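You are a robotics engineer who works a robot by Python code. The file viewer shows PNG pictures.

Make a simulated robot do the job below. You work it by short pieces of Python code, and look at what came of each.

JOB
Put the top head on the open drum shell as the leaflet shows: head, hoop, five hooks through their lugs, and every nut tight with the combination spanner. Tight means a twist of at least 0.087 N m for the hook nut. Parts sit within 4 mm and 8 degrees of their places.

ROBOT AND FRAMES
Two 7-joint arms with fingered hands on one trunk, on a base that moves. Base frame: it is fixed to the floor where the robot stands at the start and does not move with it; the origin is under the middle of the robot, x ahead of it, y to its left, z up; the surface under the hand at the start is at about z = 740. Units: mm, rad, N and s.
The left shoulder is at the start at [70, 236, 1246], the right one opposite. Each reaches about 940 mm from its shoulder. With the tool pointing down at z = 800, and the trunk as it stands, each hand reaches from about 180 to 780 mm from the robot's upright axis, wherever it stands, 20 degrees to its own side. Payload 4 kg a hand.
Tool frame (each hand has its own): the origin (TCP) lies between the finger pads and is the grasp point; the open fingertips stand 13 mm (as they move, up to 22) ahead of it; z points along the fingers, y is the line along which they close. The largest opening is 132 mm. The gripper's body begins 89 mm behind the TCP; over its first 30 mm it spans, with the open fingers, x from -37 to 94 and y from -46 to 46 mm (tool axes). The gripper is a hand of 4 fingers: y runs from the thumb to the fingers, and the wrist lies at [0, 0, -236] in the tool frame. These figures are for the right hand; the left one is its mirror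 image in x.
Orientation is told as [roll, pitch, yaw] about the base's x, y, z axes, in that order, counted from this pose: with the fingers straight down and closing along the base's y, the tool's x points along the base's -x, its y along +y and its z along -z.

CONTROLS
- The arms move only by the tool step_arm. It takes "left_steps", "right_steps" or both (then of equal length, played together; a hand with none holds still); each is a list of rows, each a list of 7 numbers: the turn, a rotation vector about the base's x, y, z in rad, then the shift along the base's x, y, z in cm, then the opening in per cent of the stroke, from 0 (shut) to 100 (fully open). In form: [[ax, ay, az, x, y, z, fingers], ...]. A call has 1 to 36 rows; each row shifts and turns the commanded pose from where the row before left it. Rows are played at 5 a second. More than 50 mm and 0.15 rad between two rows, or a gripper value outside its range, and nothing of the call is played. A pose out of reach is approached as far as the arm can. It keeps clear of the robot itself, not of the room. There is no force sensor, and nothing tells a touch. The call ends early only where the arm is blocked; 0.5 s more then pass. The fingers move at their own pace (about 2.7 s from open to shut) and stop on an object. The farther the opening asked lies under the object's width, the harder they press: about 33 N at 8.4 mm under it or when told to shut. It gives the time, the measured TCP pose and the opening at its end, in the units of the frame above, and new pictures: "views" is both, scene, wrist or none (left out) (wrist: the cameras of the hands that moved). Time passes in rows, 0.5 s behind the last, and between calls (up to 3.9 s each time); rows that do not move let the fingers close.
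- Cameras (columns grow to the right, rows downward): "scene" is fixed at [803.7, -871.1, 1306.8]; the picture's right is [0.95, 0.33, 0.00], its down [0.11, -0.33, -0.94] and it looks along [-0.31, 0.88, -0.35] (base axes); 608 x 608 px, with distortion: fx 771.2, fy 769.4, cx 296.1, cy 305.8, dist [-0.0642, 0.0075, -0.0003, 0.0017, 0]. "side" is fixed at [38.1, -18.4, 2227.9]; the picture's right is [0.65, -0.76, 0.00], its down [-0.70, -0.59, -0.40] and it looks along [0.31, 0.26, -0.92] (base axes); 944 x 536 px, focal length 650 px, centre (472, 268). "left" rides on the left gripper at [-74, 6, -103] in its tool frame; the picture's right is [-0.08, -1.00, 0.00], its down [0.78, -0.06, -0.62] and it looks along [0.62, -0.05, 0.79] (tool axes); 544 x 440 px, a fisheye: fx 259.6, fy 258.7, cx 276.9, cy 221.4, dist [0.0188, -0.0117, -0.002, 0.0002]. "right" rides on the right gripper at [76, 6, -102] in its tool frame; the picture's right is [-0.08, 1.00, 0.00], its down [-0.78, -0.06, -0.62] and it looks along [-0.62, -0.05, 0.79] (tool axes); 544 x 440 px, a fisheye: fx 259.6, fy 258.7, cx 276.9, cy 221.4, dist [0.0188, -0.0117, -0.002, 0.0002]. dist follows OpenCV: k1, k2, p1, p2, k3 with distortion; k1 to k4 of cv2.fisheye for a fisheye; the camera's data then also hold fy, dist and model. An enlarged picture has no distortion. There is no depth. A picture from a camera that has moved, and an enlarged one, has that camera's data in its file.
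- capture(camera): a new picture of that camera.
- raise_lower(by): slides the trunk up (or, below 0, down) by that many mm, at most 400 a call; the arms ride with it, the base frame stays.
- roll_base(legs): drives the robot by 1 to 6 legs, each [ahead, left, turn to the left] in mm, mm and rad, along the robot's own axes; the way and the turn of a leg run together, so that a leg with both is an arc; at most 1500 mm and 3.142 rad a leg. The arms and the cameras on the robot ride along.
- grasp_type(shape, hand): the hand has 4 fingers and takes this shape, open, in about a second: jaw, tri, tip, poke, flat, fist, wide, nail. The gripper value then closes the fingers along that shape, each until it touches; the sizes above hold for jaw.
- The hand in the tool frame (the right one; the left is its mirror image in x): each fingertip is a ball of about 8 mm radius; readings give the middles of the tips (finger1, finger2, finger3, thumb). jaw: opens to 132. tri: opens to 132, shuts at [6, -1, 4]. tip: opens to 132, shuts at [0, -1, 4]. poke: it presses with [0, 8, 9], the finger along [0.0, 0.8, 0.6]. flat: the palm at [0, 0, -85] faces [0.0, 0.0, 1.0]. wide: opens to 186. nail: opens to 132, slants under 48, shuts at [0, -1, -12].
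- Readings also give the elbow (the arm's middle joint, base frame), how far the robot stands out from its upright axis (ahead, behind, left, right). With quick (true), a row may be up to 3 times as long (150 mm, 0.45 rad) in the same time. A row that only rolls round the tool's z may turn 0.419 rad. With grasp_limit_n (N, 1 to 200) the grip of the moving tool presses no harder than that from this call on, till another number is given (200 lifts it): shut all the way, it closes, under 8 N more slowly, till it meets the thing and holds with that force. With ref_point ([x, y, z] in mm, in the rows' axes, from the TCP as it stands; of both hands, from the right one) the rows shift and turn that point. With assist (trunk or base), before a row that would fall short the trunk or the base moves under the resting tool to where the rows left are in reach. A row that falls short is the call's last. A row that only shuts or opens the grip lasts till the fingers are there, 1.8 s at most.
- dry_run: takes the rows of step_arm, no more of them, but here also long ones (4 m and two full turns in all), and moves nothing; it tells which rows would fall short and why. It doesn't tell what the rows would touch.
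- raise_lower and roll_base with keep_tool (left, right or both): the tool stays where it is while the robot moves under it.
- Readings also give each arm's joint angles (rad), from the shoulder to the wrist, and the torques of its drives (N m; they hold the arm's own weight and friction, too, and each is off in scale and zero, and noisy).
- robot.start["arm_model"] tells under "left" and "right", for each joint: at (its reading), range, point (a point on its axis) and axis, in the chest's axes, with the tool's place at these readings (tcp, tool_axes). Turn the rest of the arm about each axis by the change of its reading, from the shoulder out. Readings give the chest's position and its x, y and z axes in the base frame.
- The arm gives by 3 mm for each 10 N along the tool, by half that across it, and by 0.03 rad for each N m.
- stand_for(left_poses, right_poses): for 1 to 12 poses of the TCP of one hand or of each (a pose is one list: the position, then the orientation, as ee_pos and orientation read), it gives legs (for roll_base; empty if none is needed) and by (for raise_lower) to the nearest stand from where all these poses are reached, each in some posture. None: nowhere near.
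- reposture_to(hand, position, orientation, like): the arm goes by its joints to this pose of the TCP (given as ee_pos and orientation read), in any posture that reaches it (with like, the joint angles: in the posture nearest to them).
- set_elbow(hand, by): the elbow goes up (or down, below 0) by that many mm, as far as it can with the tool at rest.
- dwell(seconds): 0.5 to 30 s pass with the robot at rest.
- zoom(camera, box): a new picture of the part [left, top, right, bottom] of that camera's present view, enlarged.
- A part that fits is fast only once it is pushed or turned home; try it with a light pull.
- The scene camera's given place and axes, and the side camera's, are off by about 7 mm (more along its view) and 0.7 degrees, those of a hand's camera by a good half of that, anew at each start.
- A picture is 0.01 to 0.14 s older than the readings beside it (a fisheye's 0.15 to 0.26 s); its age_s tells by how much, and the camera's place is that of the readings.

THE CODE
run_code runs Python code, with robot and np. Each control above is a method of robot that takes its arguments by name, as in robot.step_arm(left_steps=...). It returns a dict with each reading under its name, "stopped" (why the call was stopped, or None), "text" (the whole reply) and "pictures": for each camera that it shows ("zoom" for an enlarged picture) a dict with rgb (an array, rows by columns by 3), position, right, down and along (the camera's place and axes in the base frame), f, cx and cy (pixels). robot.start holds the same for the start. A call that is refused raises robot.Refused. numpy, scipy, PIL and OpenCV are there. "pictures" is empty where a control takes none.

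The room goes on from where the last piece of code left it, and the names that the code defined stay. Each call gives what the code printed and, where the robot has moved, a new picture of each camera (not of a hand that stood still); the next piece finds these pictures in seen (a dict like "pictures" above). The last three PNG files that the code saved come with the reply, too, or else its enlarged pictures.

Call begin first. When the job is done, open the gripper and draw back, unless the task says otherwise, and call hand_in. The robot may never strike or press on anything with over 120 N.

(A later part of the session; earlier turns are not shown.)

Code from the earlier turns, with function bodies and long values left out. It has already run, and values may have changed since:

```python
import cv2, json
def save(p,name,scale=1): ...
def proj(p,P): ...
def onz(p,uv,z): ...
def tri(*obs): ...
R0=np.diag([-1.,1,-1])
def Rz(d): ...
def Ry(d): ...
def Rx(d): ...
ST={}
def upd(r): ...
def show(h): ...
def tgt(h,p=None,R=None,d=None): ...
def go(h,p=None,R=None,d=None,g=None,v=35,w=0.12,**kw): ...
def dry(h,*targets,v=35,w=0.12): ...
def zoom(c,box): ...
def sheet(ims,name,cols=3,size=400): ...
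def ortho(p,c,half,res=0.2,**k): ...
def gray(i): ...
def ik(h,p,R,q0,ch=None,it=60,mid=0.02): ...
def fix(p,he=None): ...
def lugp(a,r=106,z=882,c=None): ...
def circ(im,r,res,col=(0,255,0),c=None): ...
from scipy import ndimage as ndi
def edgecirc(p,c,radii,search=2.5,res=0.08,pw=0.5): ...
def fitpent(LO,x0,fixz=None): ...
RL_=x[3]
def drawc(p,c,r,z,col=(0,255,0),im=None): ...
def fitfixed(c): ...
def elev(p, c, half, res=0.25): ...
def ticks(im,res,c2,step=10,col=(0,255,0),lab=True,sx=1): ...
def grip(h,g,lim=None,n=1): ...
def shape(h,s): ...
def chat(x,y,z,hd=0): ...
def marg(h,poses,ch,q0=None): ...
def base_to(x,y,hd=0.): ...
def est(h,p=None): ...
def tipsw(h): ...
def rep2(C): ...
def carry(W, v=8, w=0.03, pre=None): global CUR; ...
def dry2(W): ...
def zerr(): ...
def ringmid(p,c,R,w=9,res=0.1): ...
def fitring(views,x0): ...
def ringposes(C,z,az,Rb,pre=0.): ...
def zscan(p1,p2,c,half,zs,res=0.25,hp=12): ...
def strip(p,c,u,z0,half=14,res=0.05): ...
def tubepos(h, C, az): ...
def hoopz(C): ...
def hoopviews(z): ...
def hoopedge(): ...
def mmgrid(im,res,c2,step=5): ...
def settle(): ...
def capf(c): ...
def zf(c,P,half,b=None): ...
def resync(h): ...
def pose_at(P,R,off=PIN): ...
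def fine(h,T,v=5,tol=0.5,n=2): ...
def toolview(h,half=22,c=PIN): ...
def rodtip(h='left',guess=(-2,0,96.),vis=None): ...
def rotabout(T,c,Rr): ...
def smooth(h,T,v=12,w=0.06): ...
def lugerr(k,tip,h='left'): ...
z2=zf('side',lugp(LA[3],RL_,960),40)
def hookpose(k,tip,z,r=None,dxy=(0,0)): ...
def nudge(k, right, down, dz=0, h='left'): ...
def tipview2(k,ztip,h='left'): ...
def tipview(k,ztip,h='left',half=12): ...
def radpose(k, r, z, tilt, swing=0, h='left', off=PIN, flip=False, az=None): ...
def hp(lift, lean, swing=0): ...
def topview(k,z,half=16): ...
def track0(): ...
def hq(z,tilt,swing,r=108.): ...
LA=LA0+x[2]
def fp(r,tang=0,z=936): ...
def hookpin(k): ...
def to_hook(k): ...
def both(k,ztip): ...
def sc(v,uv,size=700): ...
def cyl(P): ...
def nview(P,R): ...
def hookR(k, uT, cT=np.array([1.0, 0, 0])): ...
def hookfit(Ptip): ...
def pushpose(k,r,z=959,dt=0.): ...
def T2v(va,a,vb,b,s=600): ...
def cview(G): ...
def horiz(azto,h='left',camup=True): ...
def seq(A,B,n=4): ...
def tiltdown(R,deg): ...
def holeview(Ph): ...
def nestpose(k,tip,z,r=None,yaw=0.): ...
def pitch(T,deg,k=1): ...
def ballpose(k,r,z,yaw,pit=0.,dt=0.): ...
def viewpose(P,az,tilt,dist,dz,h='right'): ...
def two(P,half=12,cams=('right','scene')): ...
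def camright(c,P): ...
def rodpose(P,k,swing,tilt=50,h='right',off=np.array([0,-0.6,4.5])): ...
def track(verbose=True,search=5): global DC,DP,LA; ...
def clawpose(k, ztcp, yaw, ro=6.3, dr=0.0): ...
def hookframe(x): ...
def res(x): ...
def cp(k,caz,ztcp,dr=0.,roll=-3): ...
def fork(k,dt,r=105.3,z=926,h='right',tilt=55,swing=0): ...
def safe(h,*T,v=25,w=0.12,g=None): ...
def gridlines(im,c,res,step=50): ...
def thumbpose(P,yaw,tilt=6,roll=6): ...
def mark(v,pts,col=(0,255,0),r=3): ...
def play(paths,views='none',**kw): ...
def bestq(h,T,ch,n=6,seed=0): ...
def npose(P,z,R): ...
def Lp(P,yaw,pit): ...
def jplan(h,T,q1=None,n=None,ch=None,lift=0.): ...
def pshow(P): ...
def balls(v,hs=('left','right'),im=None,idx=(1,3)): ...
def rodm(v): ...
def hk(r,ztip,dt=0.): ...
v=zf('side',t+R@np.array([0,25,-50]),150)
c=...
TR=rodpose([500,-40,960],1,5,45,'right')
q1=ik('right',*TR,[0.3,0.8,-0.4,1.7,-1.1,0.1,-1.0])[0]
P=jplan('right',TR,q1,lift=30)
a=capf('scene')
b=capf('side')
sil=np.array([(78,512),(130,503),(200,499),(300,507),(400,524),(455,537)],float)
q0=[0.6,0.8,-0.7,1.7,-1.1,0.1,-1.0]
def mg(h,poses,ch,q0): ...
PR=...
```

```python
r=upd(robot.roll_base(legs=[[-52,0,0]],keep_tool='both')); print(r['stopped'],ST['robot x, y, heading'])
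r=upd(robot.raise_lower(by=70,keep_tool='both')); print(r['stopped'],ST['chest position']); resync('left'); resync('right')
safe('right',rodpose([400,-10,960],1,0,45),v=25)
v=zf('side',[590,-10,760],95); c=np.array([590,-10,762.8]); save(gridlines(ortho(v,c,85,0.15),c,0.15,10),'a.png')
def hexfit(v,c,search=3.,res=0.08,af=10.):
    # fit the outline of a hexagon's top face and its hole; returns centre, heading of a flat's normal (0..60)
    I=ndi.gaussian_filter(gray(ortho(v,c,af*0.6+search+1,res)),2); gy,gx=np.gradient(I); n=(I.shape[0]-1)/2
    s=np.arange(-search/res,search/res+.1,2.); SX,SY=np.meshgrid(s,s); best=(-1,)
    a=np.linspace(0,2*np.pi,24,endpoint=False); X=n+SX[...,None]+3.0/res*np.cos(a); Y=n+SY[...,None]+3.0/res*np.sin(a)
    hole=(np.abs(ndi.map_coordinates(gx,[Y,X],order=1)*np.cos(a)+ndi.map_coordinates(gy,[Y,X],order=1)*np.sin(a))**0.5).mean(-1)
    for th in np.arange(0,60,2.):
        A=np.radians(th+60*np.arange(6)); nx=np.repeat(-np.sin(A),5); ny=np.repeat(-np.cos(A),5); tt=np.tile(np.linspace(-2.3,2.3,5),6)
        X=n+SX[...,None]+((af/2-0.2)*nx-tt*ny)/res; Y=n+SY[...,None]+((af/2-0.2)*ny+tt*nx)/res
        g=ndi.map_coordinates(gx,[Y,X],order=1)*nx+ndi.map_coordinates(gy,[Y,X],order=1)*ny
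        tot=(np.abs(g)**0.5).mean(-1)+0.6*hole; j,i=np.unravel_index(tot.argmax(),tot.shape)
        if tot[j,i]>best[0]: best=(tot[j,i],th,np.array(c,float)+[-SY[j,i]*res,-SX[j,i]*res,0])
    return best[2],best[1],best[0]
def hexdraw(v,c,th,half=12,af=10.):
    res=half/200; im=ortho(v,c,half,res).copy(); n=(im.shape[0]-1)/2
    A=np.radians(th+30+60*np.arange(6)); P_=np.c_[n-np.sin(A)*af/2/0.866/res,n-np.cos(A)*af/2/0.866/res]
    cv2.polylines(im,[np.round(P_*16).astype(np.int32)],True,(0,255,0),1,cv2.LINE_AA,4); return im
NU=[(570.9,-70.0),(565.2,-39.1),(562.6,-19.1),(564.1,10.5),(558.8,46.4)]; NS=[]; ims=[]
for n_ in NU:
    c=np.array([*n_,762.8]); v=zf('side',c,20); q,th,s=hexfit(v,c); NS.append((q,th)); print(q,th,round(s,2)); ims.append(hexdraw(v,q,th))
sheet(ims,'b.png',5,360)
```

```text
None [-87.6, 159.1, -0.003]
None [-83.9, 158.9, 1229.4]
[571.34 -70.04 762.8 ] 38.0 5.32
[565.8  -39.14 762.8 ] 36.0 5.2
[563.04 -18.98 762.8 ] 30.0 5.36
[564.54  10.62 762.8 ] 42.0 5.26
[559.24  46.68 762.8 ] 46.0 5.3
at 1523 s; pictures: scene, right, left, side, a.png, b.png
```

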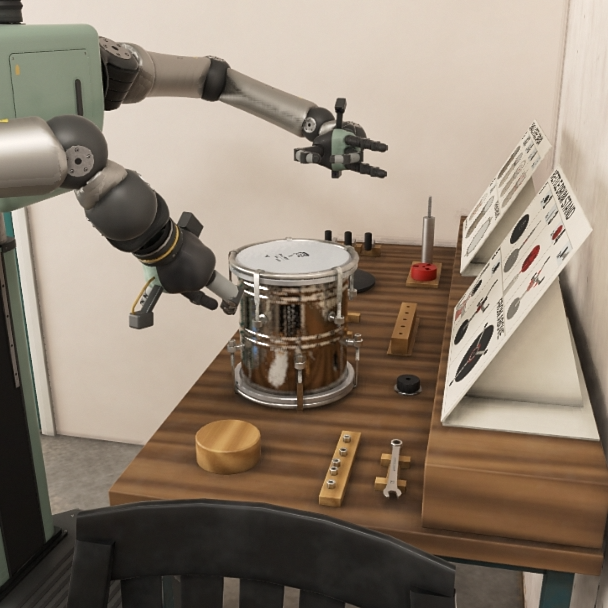

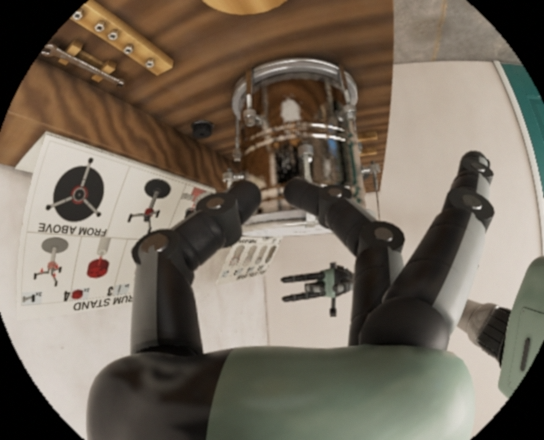

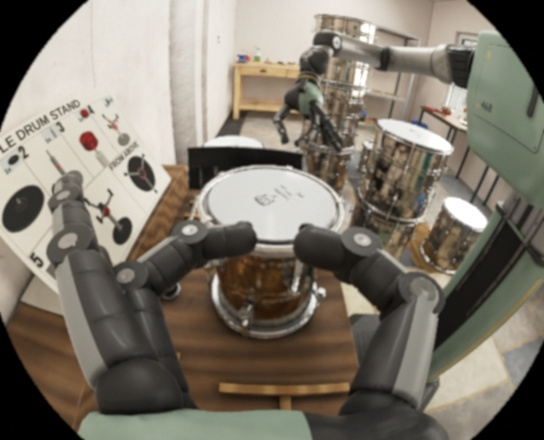

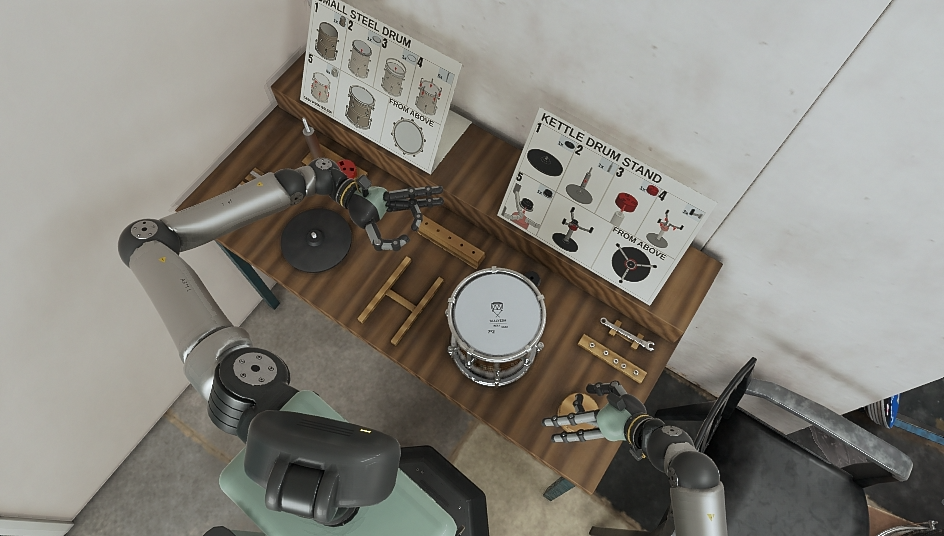

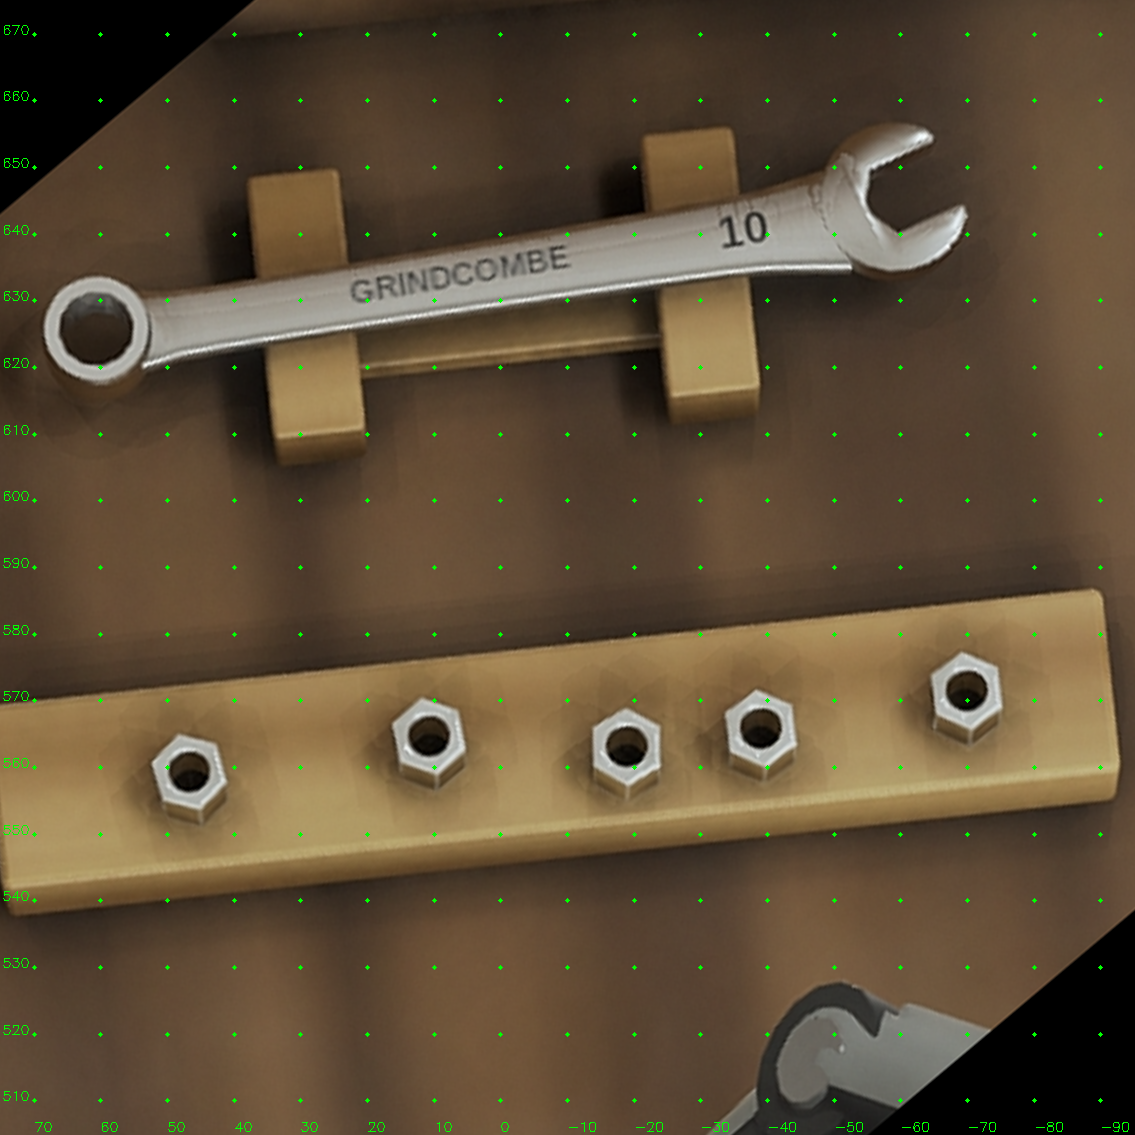

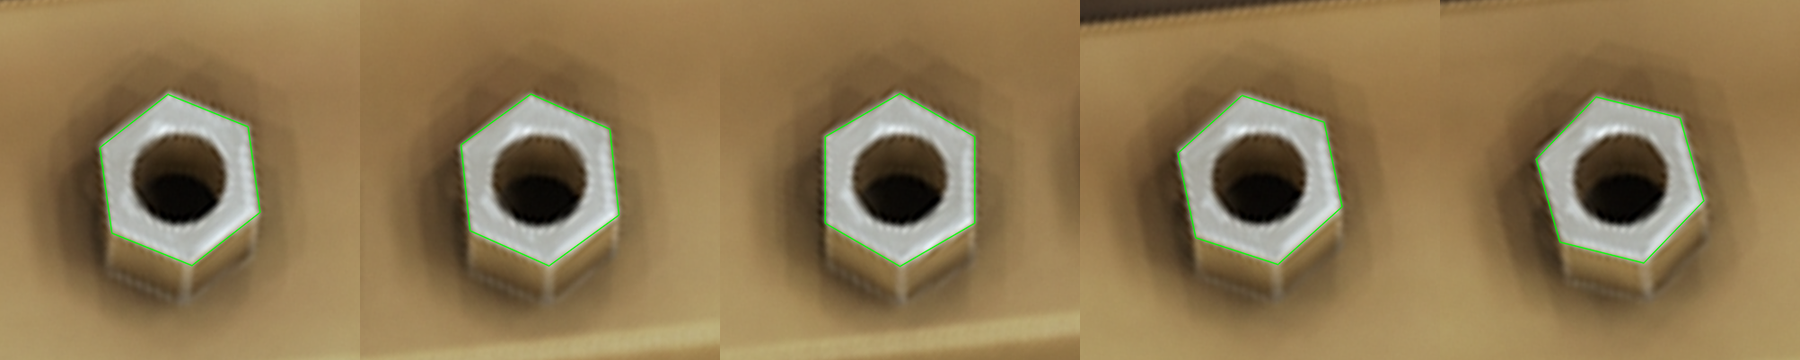

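```python
NO=np.array([0,-0.9,4.2])
def nutpose(P,L,tilt=45,h='right',off=None):
    R=Rz(L)@Ry(tilt)@Rz(180 if h=='right' else 0)@R0
    return pose_at(P,R,NO if off is None else off)
N0=np.array([571.0,-70.0,762.8]); Ln=251
grip('right',15,4,n=1)
safe('right',nutpose([520,-60,900],Ln),nutpose(N0+[0,0,60],Ln),nutpose(N0+[0,0,20],Ln),v=25)
print(fine('right',nutpose(N0+[0,0,6],Ln),v=5)); print(tipsw('right').round(1)); show('right')
v=zf('right',N0,22); vs=zf('scene',N0,30)
sheet([ticks(elev(v,N0,18,0.045),0.045,N0[2],2),ticks(elev(vs,N0,18,0.045),0.045,N0[2],2)],'a.png',2,800)
```

```text
[ 0.406 -0.167  0.196]
[[464.6 -62.4 764.4]
 [554.  -64.1 768.9]
 [474.2 -32.5 797.2]
 [588.7 -76.4 768.7]]
right pos [569.4 -72.6 772.3] ori [  0.115 -44.977  71.047] w 19.8 err [ 0.218 -0.085  0.53 ] [0.005 0.084 0.128] q [ 1.077  0.771 -1.4    1.051 -0.813  0.463 -0.972]
at 1529 s; pictures: scene, right, left, side, a.png
```

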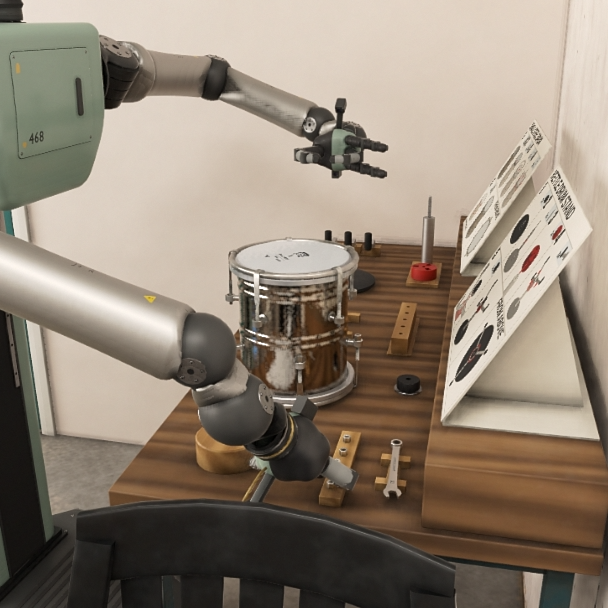

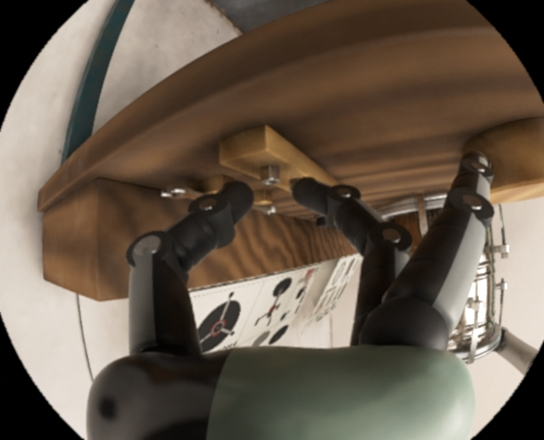

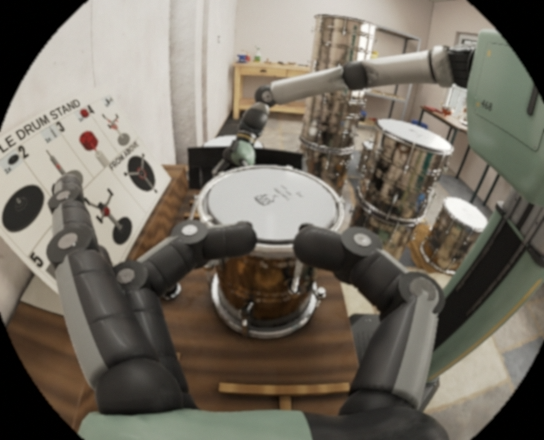

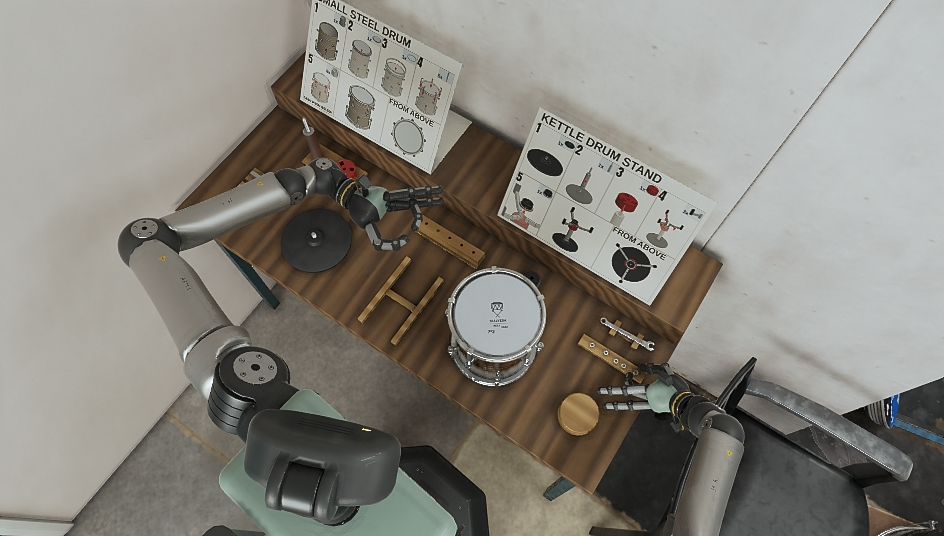

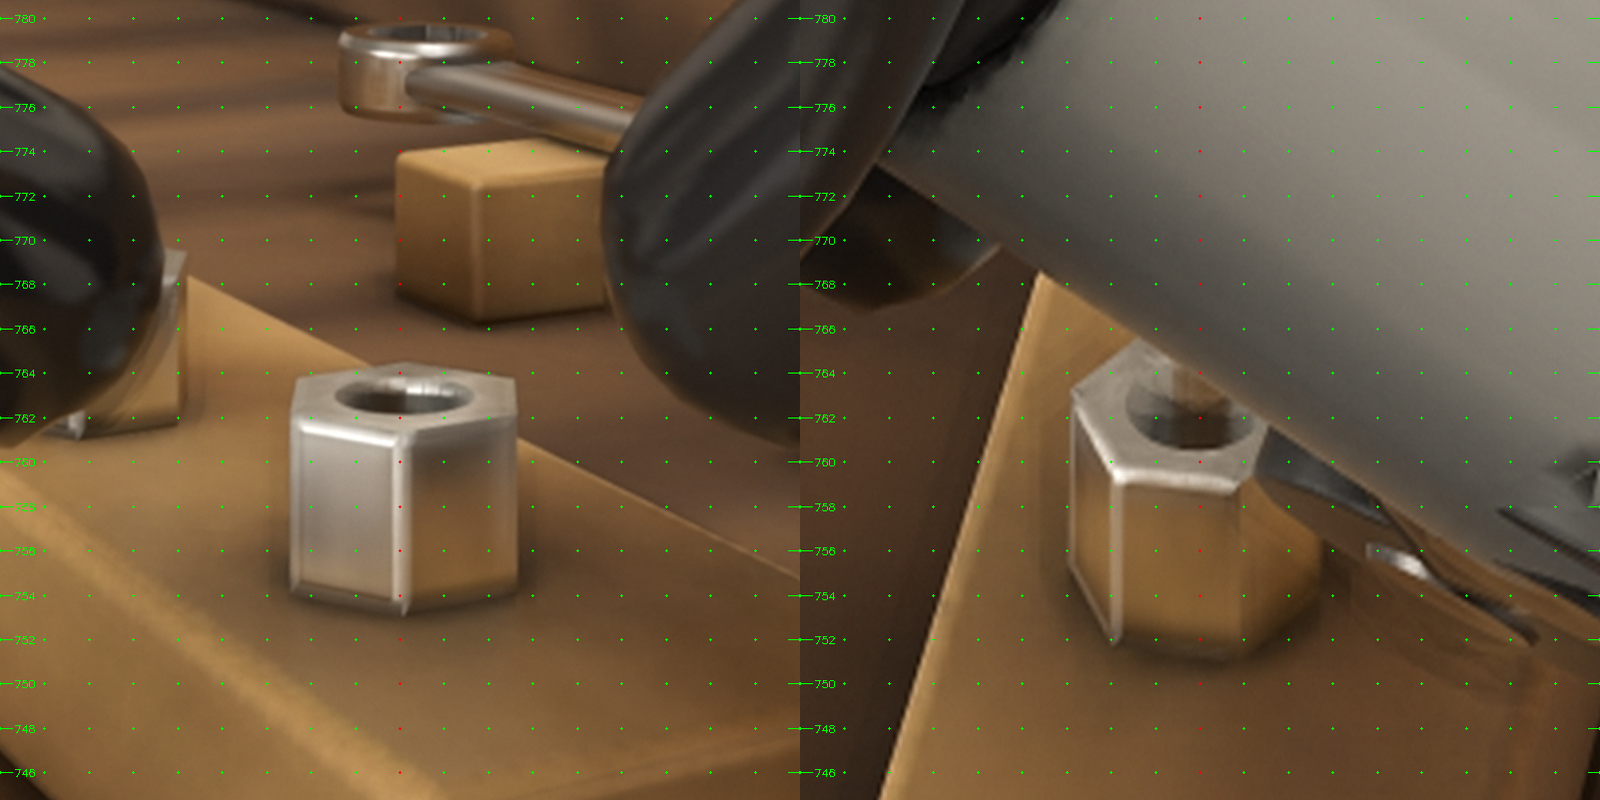

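```python
def nv(P=None,half=16,h='right'):
    if P is None: t,R=est(h); P=t+R@NO
    v=zf(h,P,half+4); return ticks(elev(v,P,half,half/300),half/300,P[2],2)
go('right',*nutpose(N0+[0.1,0,0.2],Ln),v=3); settle(); print(tipsw('right')[[1,3]].round(1))
i0=nv(N0)
grip('right',4,4,n=3); settle(); print(tipsw('right').round(1),ST['right_fingertips'])
i1=nv(N0)
go('right',d=[0,0,8],v=3); settle(); print(ST['right_fingertips'])
i2=nv()
sheet([i0,i1,i2],'a.png',3,600)
```

```text
[[554.4 -63.  762.6]
 [589.2 -75.2 762.4]]
[[474.7 -60.2 752.9]
 [556.1 -63.  763.2]
 [487.  -28.5 784.8]
 [583.5 -74.4 764. ]] [[23.3, 92.6, -4.0], [-0.7, 14.6, 5.2], [-23.3, 91.1, -2.5], [0.1, -15.0, 3.2]]
[[23.4, 102.2, -12.3], [0.8, 8.9, 4.9], [-23.3, 102.2, -12.0], [-0.2, -11.9, 3.7]]
at 1534 s; pictures: scene, right, side, a.png
```

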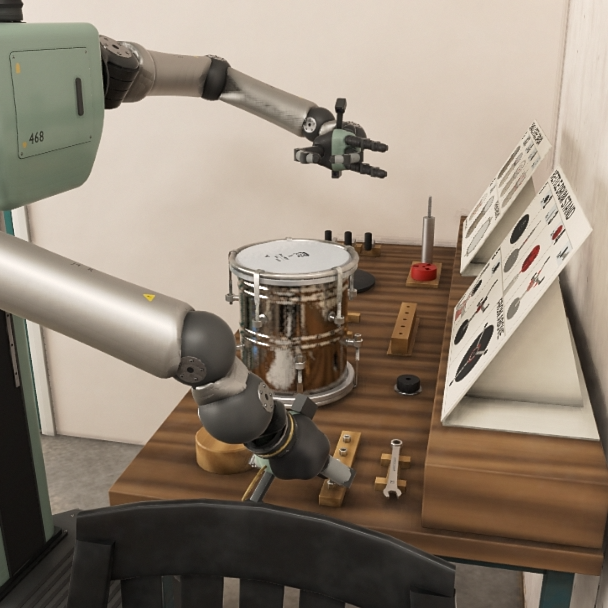

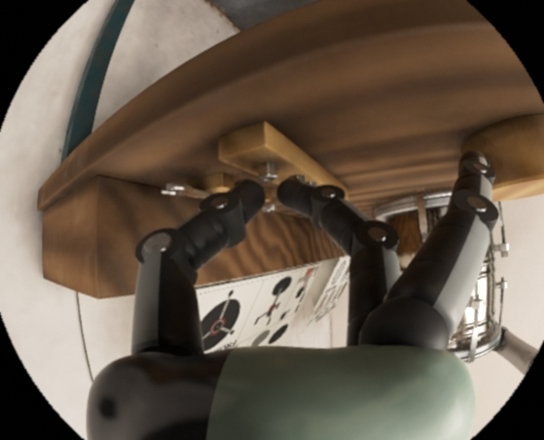

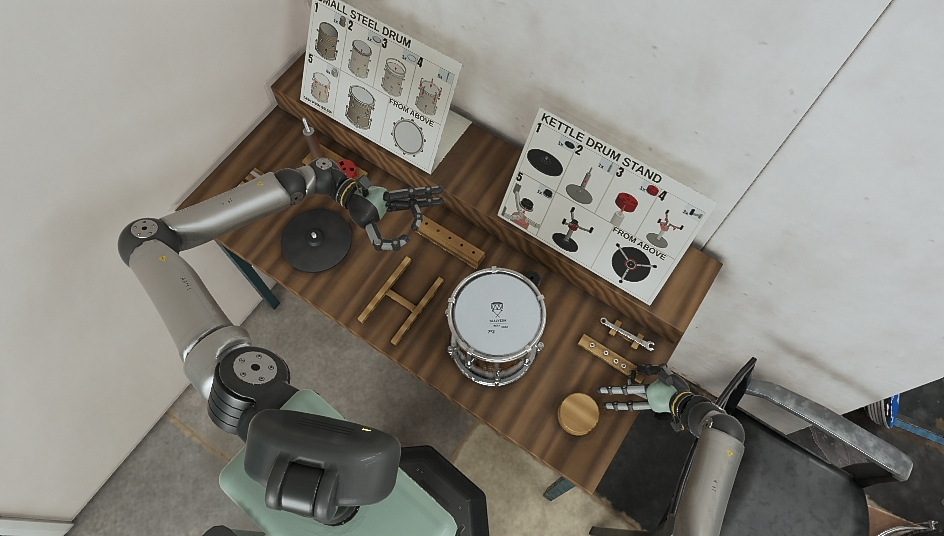

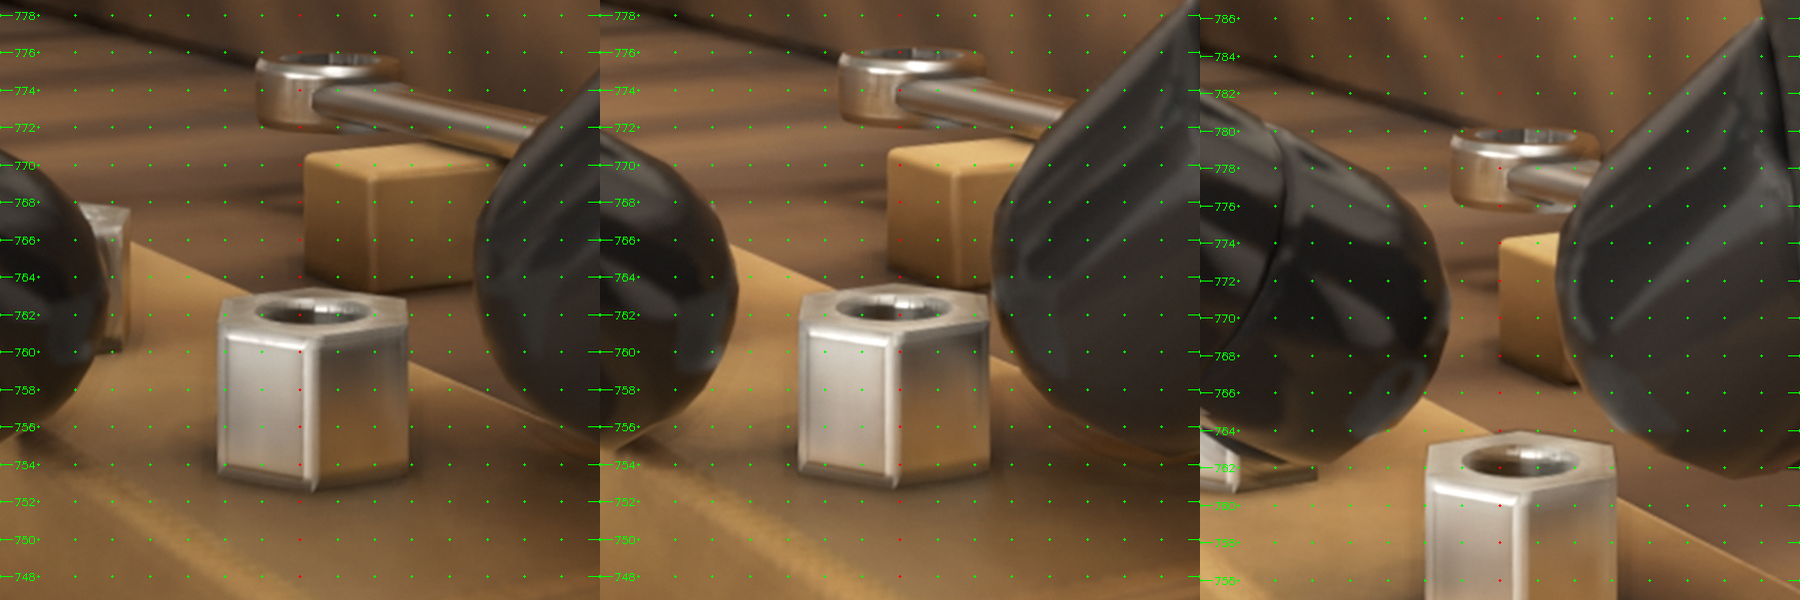

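```python
grip('right',9.5,7,n=2); settle(); print(ST['right_fingertips'])
go('right',*nutpose(N0+[0.5,-0.1,0.4],Ln),v=3); settle(); print(tipsw('right')[[1,3]].round(1))
i0=nv(N0)
grip('right',3,7,n=3); settle(); print(tipsw('right')[[1,3]].round(1),ST['right_fingertips'])
i1=nv(N0)
go('right',d=[0,0,6],v=2); settle(); print(ST['right_fingertips'])
i2=nv()
sheet([i0,i1,i2],'a.png',3,600)
```

```text
[[23.4, 102.2, -12.3], [0.2, 14.9, 5.4], [-23.2, 103.6, -11.7], [0.2, -15.4, 3.1]]
[[558.9 -65.1 763.3]
 [585.8 -74.9 764.5]]
[[561.7 -67.7 763.7]
 [584.8 -74.  763.3]] [[23.6, 78.7, 2.9], [0.4, 9.1, 3.0], [-22.8, 79.0, 3.9], [-0.4, -14.8, 4.4]]
[[23.6, 102.6, -11.9], [0.4, 11.7, 5.2], [-22.6, 101.9, -11.8], [-0.4, -11.1, 3.4]]
at 1540 s; pictures: scene, side, a.png
```

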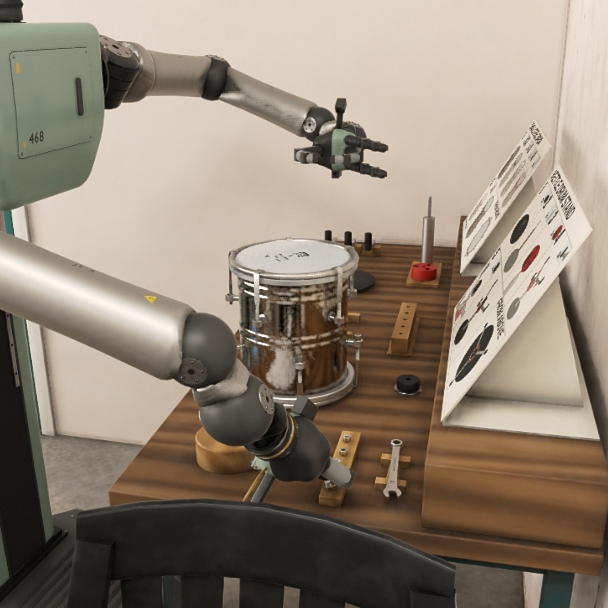

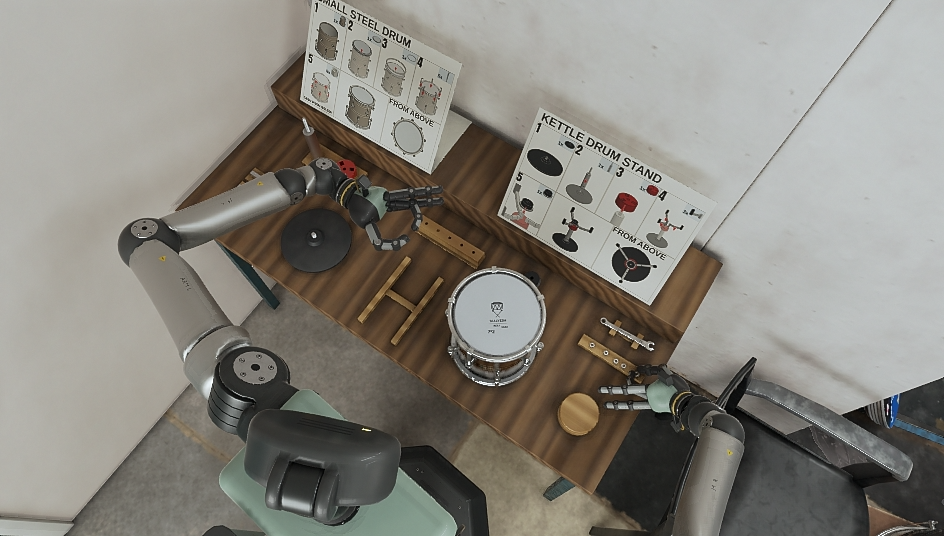

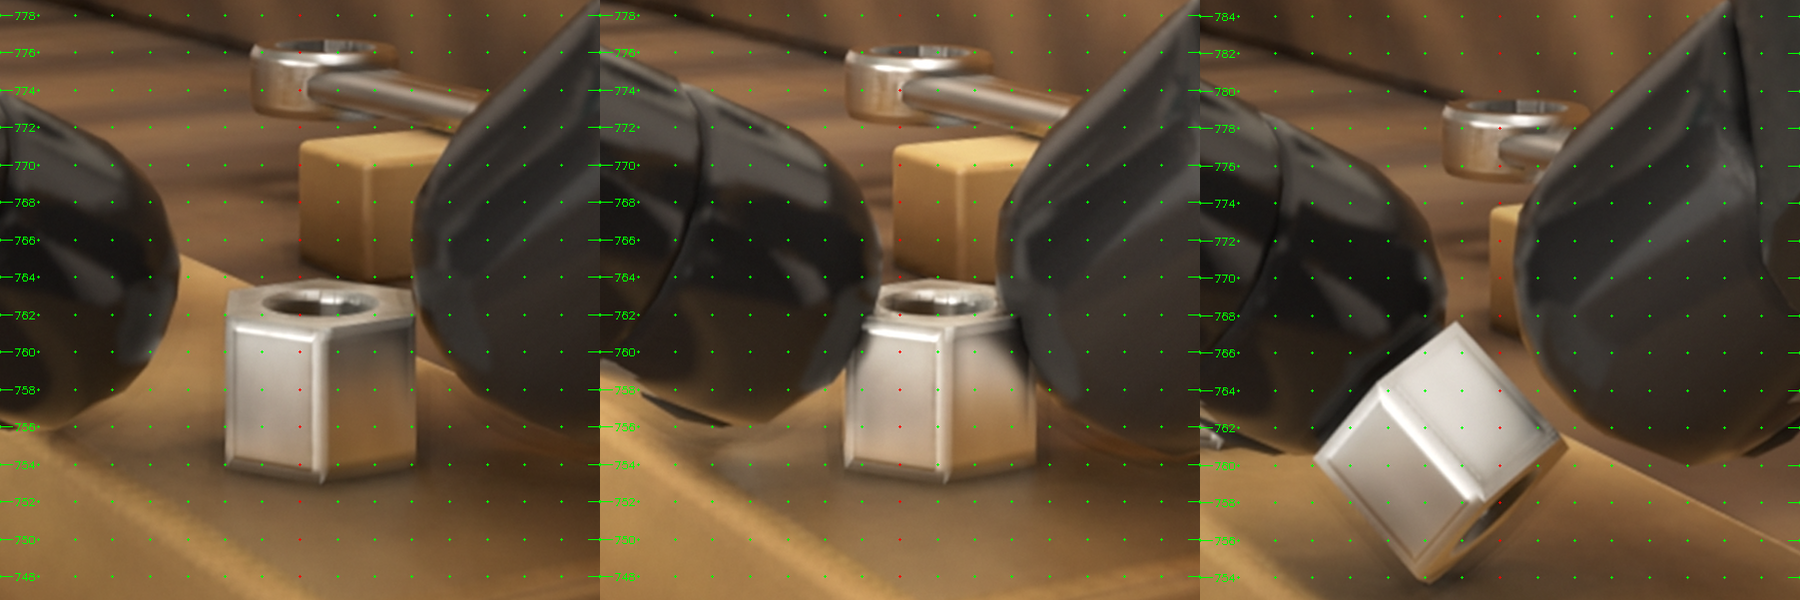

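```python
grip('right',14,7,n=2); settle()
i0=nv(N0); go('right',d=[0,0,10],v=4); i1=nv(N0)
sheet([i0,i1,zf('scene',N0,25)],'a.png',3,600)
```

```text
at 1543 s; pictures: scene, right, side, a.png
```

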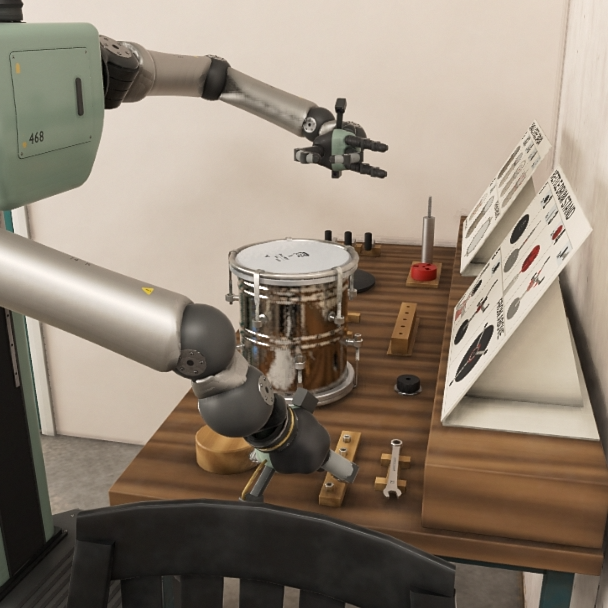

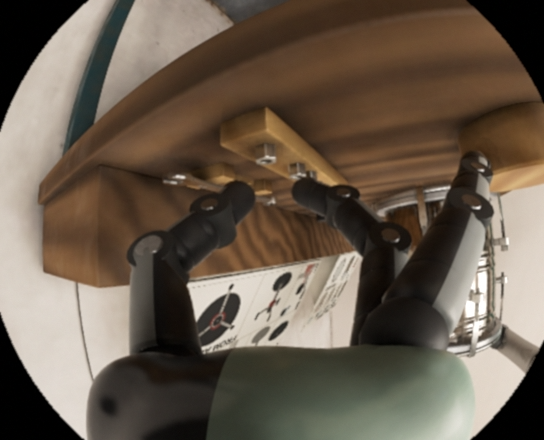

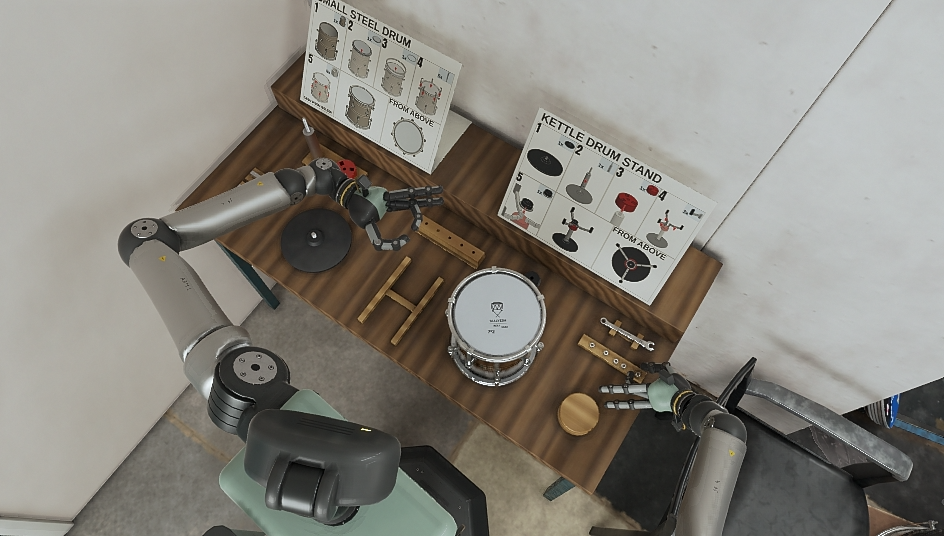

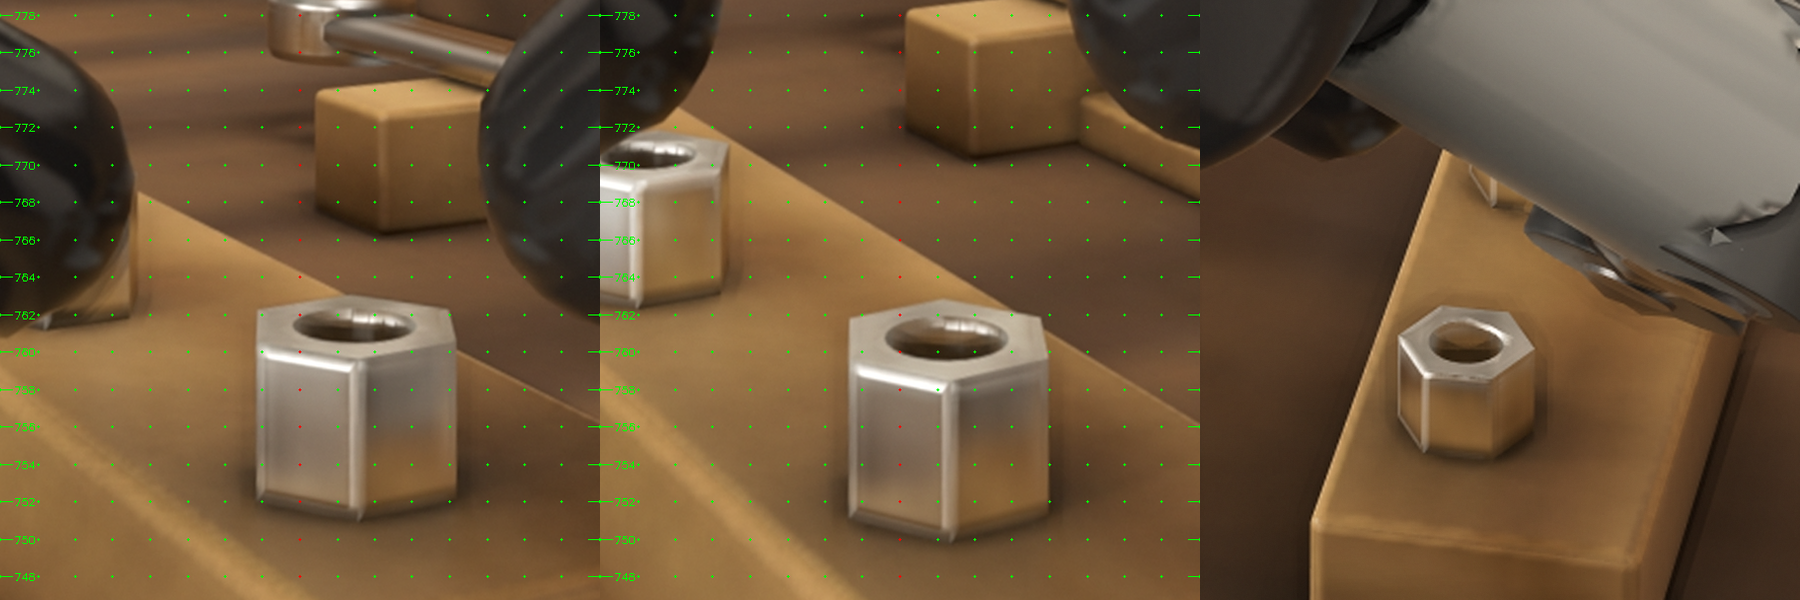

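```python
def nailpose(P,z,L,h='right',roll=-2.5):
    R=Rz(L+(180 if h=='right' else 0))@R0@Rx(roll); p=np.array([P[0],P[1],0.])-R@np.array([0,-1.2,-3.]); p[2]=z; return (p,R)
safe('right',tgt('right',d=[0,0,25]),nailpose([571,-76],810,248),v=15,w=0.1)
shape('right','nail'); grip('right',15,5,n=3)
safe('right',nailpose([571,-76],785,248),v=10)
c=np.array([571.6,-76.5,762.8]); v=zf('right',c,22); q,th,s=hexfit(v,c); print(q,th,s)
c2=np.array([565.5,-39.1,762.8]); v2=zf('right',c2,22); print(hexfit(v2,c2))
v3=zf('right',[572,-80,755],30); c3=np.array([572,-80,754.8])
sheet([hexdraw(v,q,th),gridlines(ortho(v3,c3,22,0.06),c3,0.06,5)],'a.png',2,733)
```

```text
[571.24 -76.22 762.8 ] 38.0 5.4766198900703325
(array([566.42, -39.3 , 762.8 ]), np.float64(36.0), np.float64(2.88278953122062))
at 1553 s; pictures: scene, right, side, a.png
```

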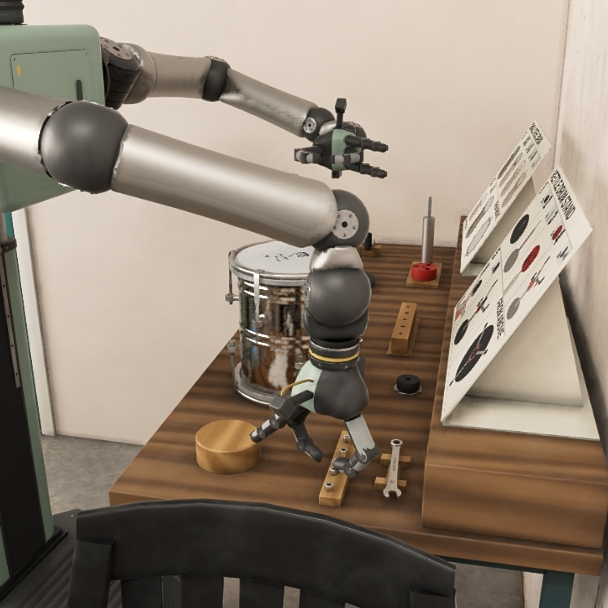

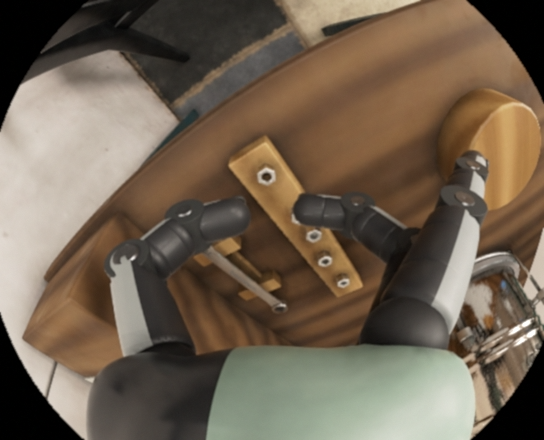

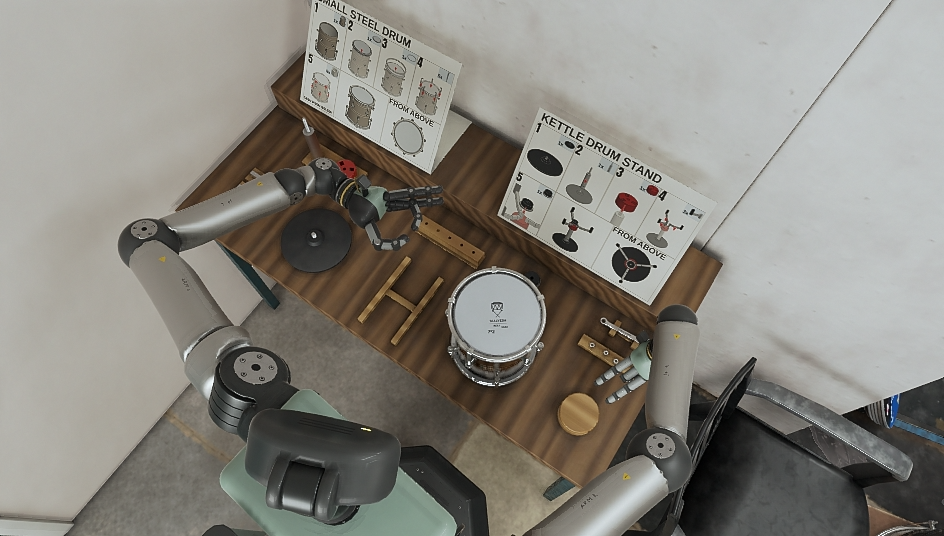

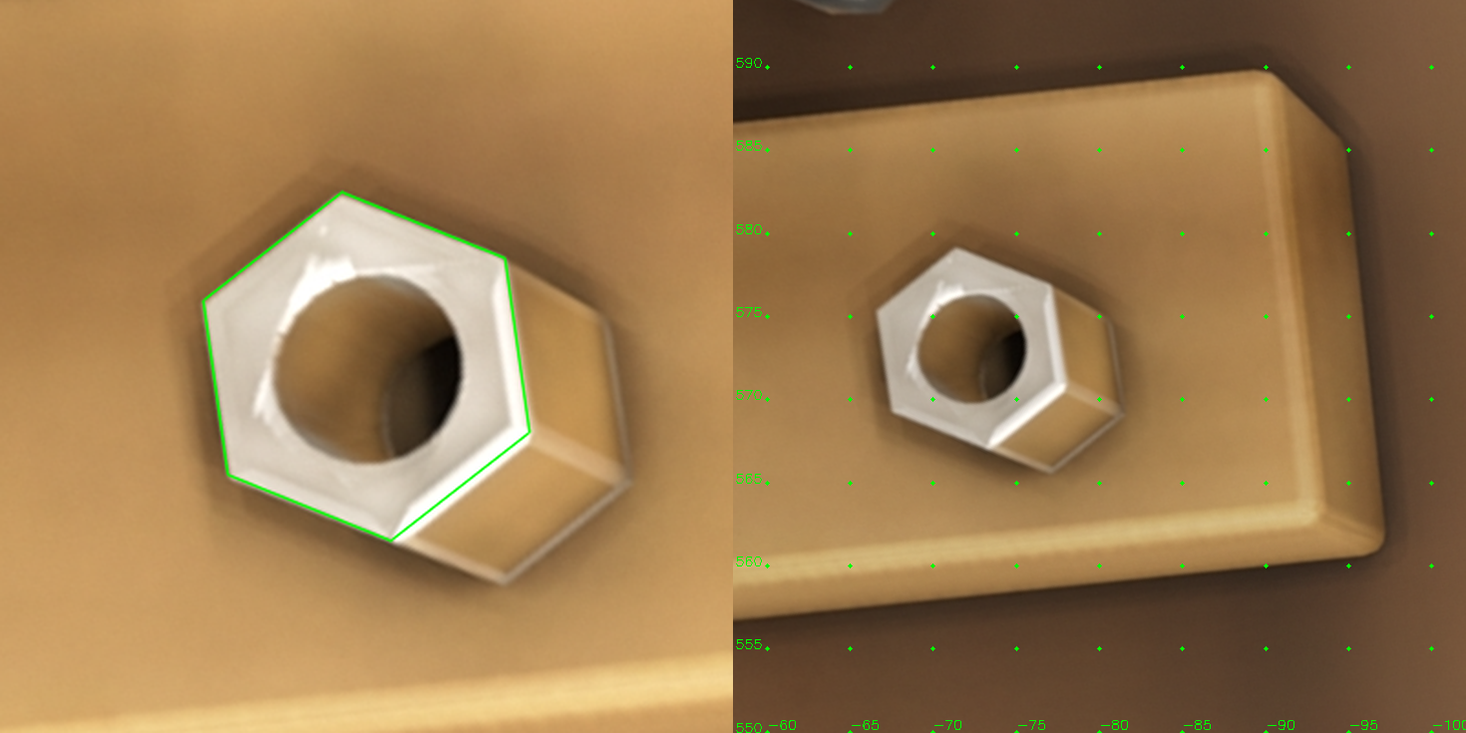

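```python
N0=np.array([571.24,-76.22,762.8])
grip('right',10,5,n=2)
print(fine('right',nailpose(N0,757,248),v=6)); go('right',*nailpose(N0,752.8,248),v=2); settle(); print(tipsw('right')[[1,3]].round(1),ST['right_fingertips'])
def sv(P,half=16): return ticks(elev(zf('scene',P,half+6),P,half,half/300),half/300,P[2],2)
i0=sv(N0)
grip('right',0,5,n=3); settle(); print(tipsw('right')[[1,3]].round(1),ST['right_fingertips'])
i1=sv(N0); j1=toolview('right',16,[0,-1,-3])
go('right',d=[0,0,6],v=3); settle(); print(ST['right_fingertips'])
i2=sv(N0); j2=toolview('right',16,[0,-1,-3])
upd(robot.dwell(seconds=2)); i3=sv(N0); print(ST['right_fingertips'])
sheet([i0,i1,i2,i3,j1,j2],'a.png',3,600)
```

```text
[0.661 0.442 0.579]
[[556.8 -70.1 765.1]
 [585.8 -81.5 764.9]] [[22.9, 99.8, -10.2], [-0.1, 14.6, -11.2], [-23.1, 100.6, -11.3], [-0.6, -16.5, -12.1]]
[[560.9 -72.  765.8]
 [580.6 -79.6 767. ]] [[23.6, 84.5, -0.1], [0.7, 9.8, -11.4], [-22.4, 91.8, -3.0], [0.3, -11.2, -13.3]]
[[22.5, 81.7, 1.1], [-0.3, 7.9, -10.8], [-22.4, 91.8, -3.0], [-0.1, -13.4, -12.1]]
[[22.5, 81.7, 1.1], [-0.3, 7.9, -10.8], [-22.4, 91.8, -3.0], [-0.1, -13.4, -12.1]]
at 1565 s; pictures: scene, right, side, a.png
```

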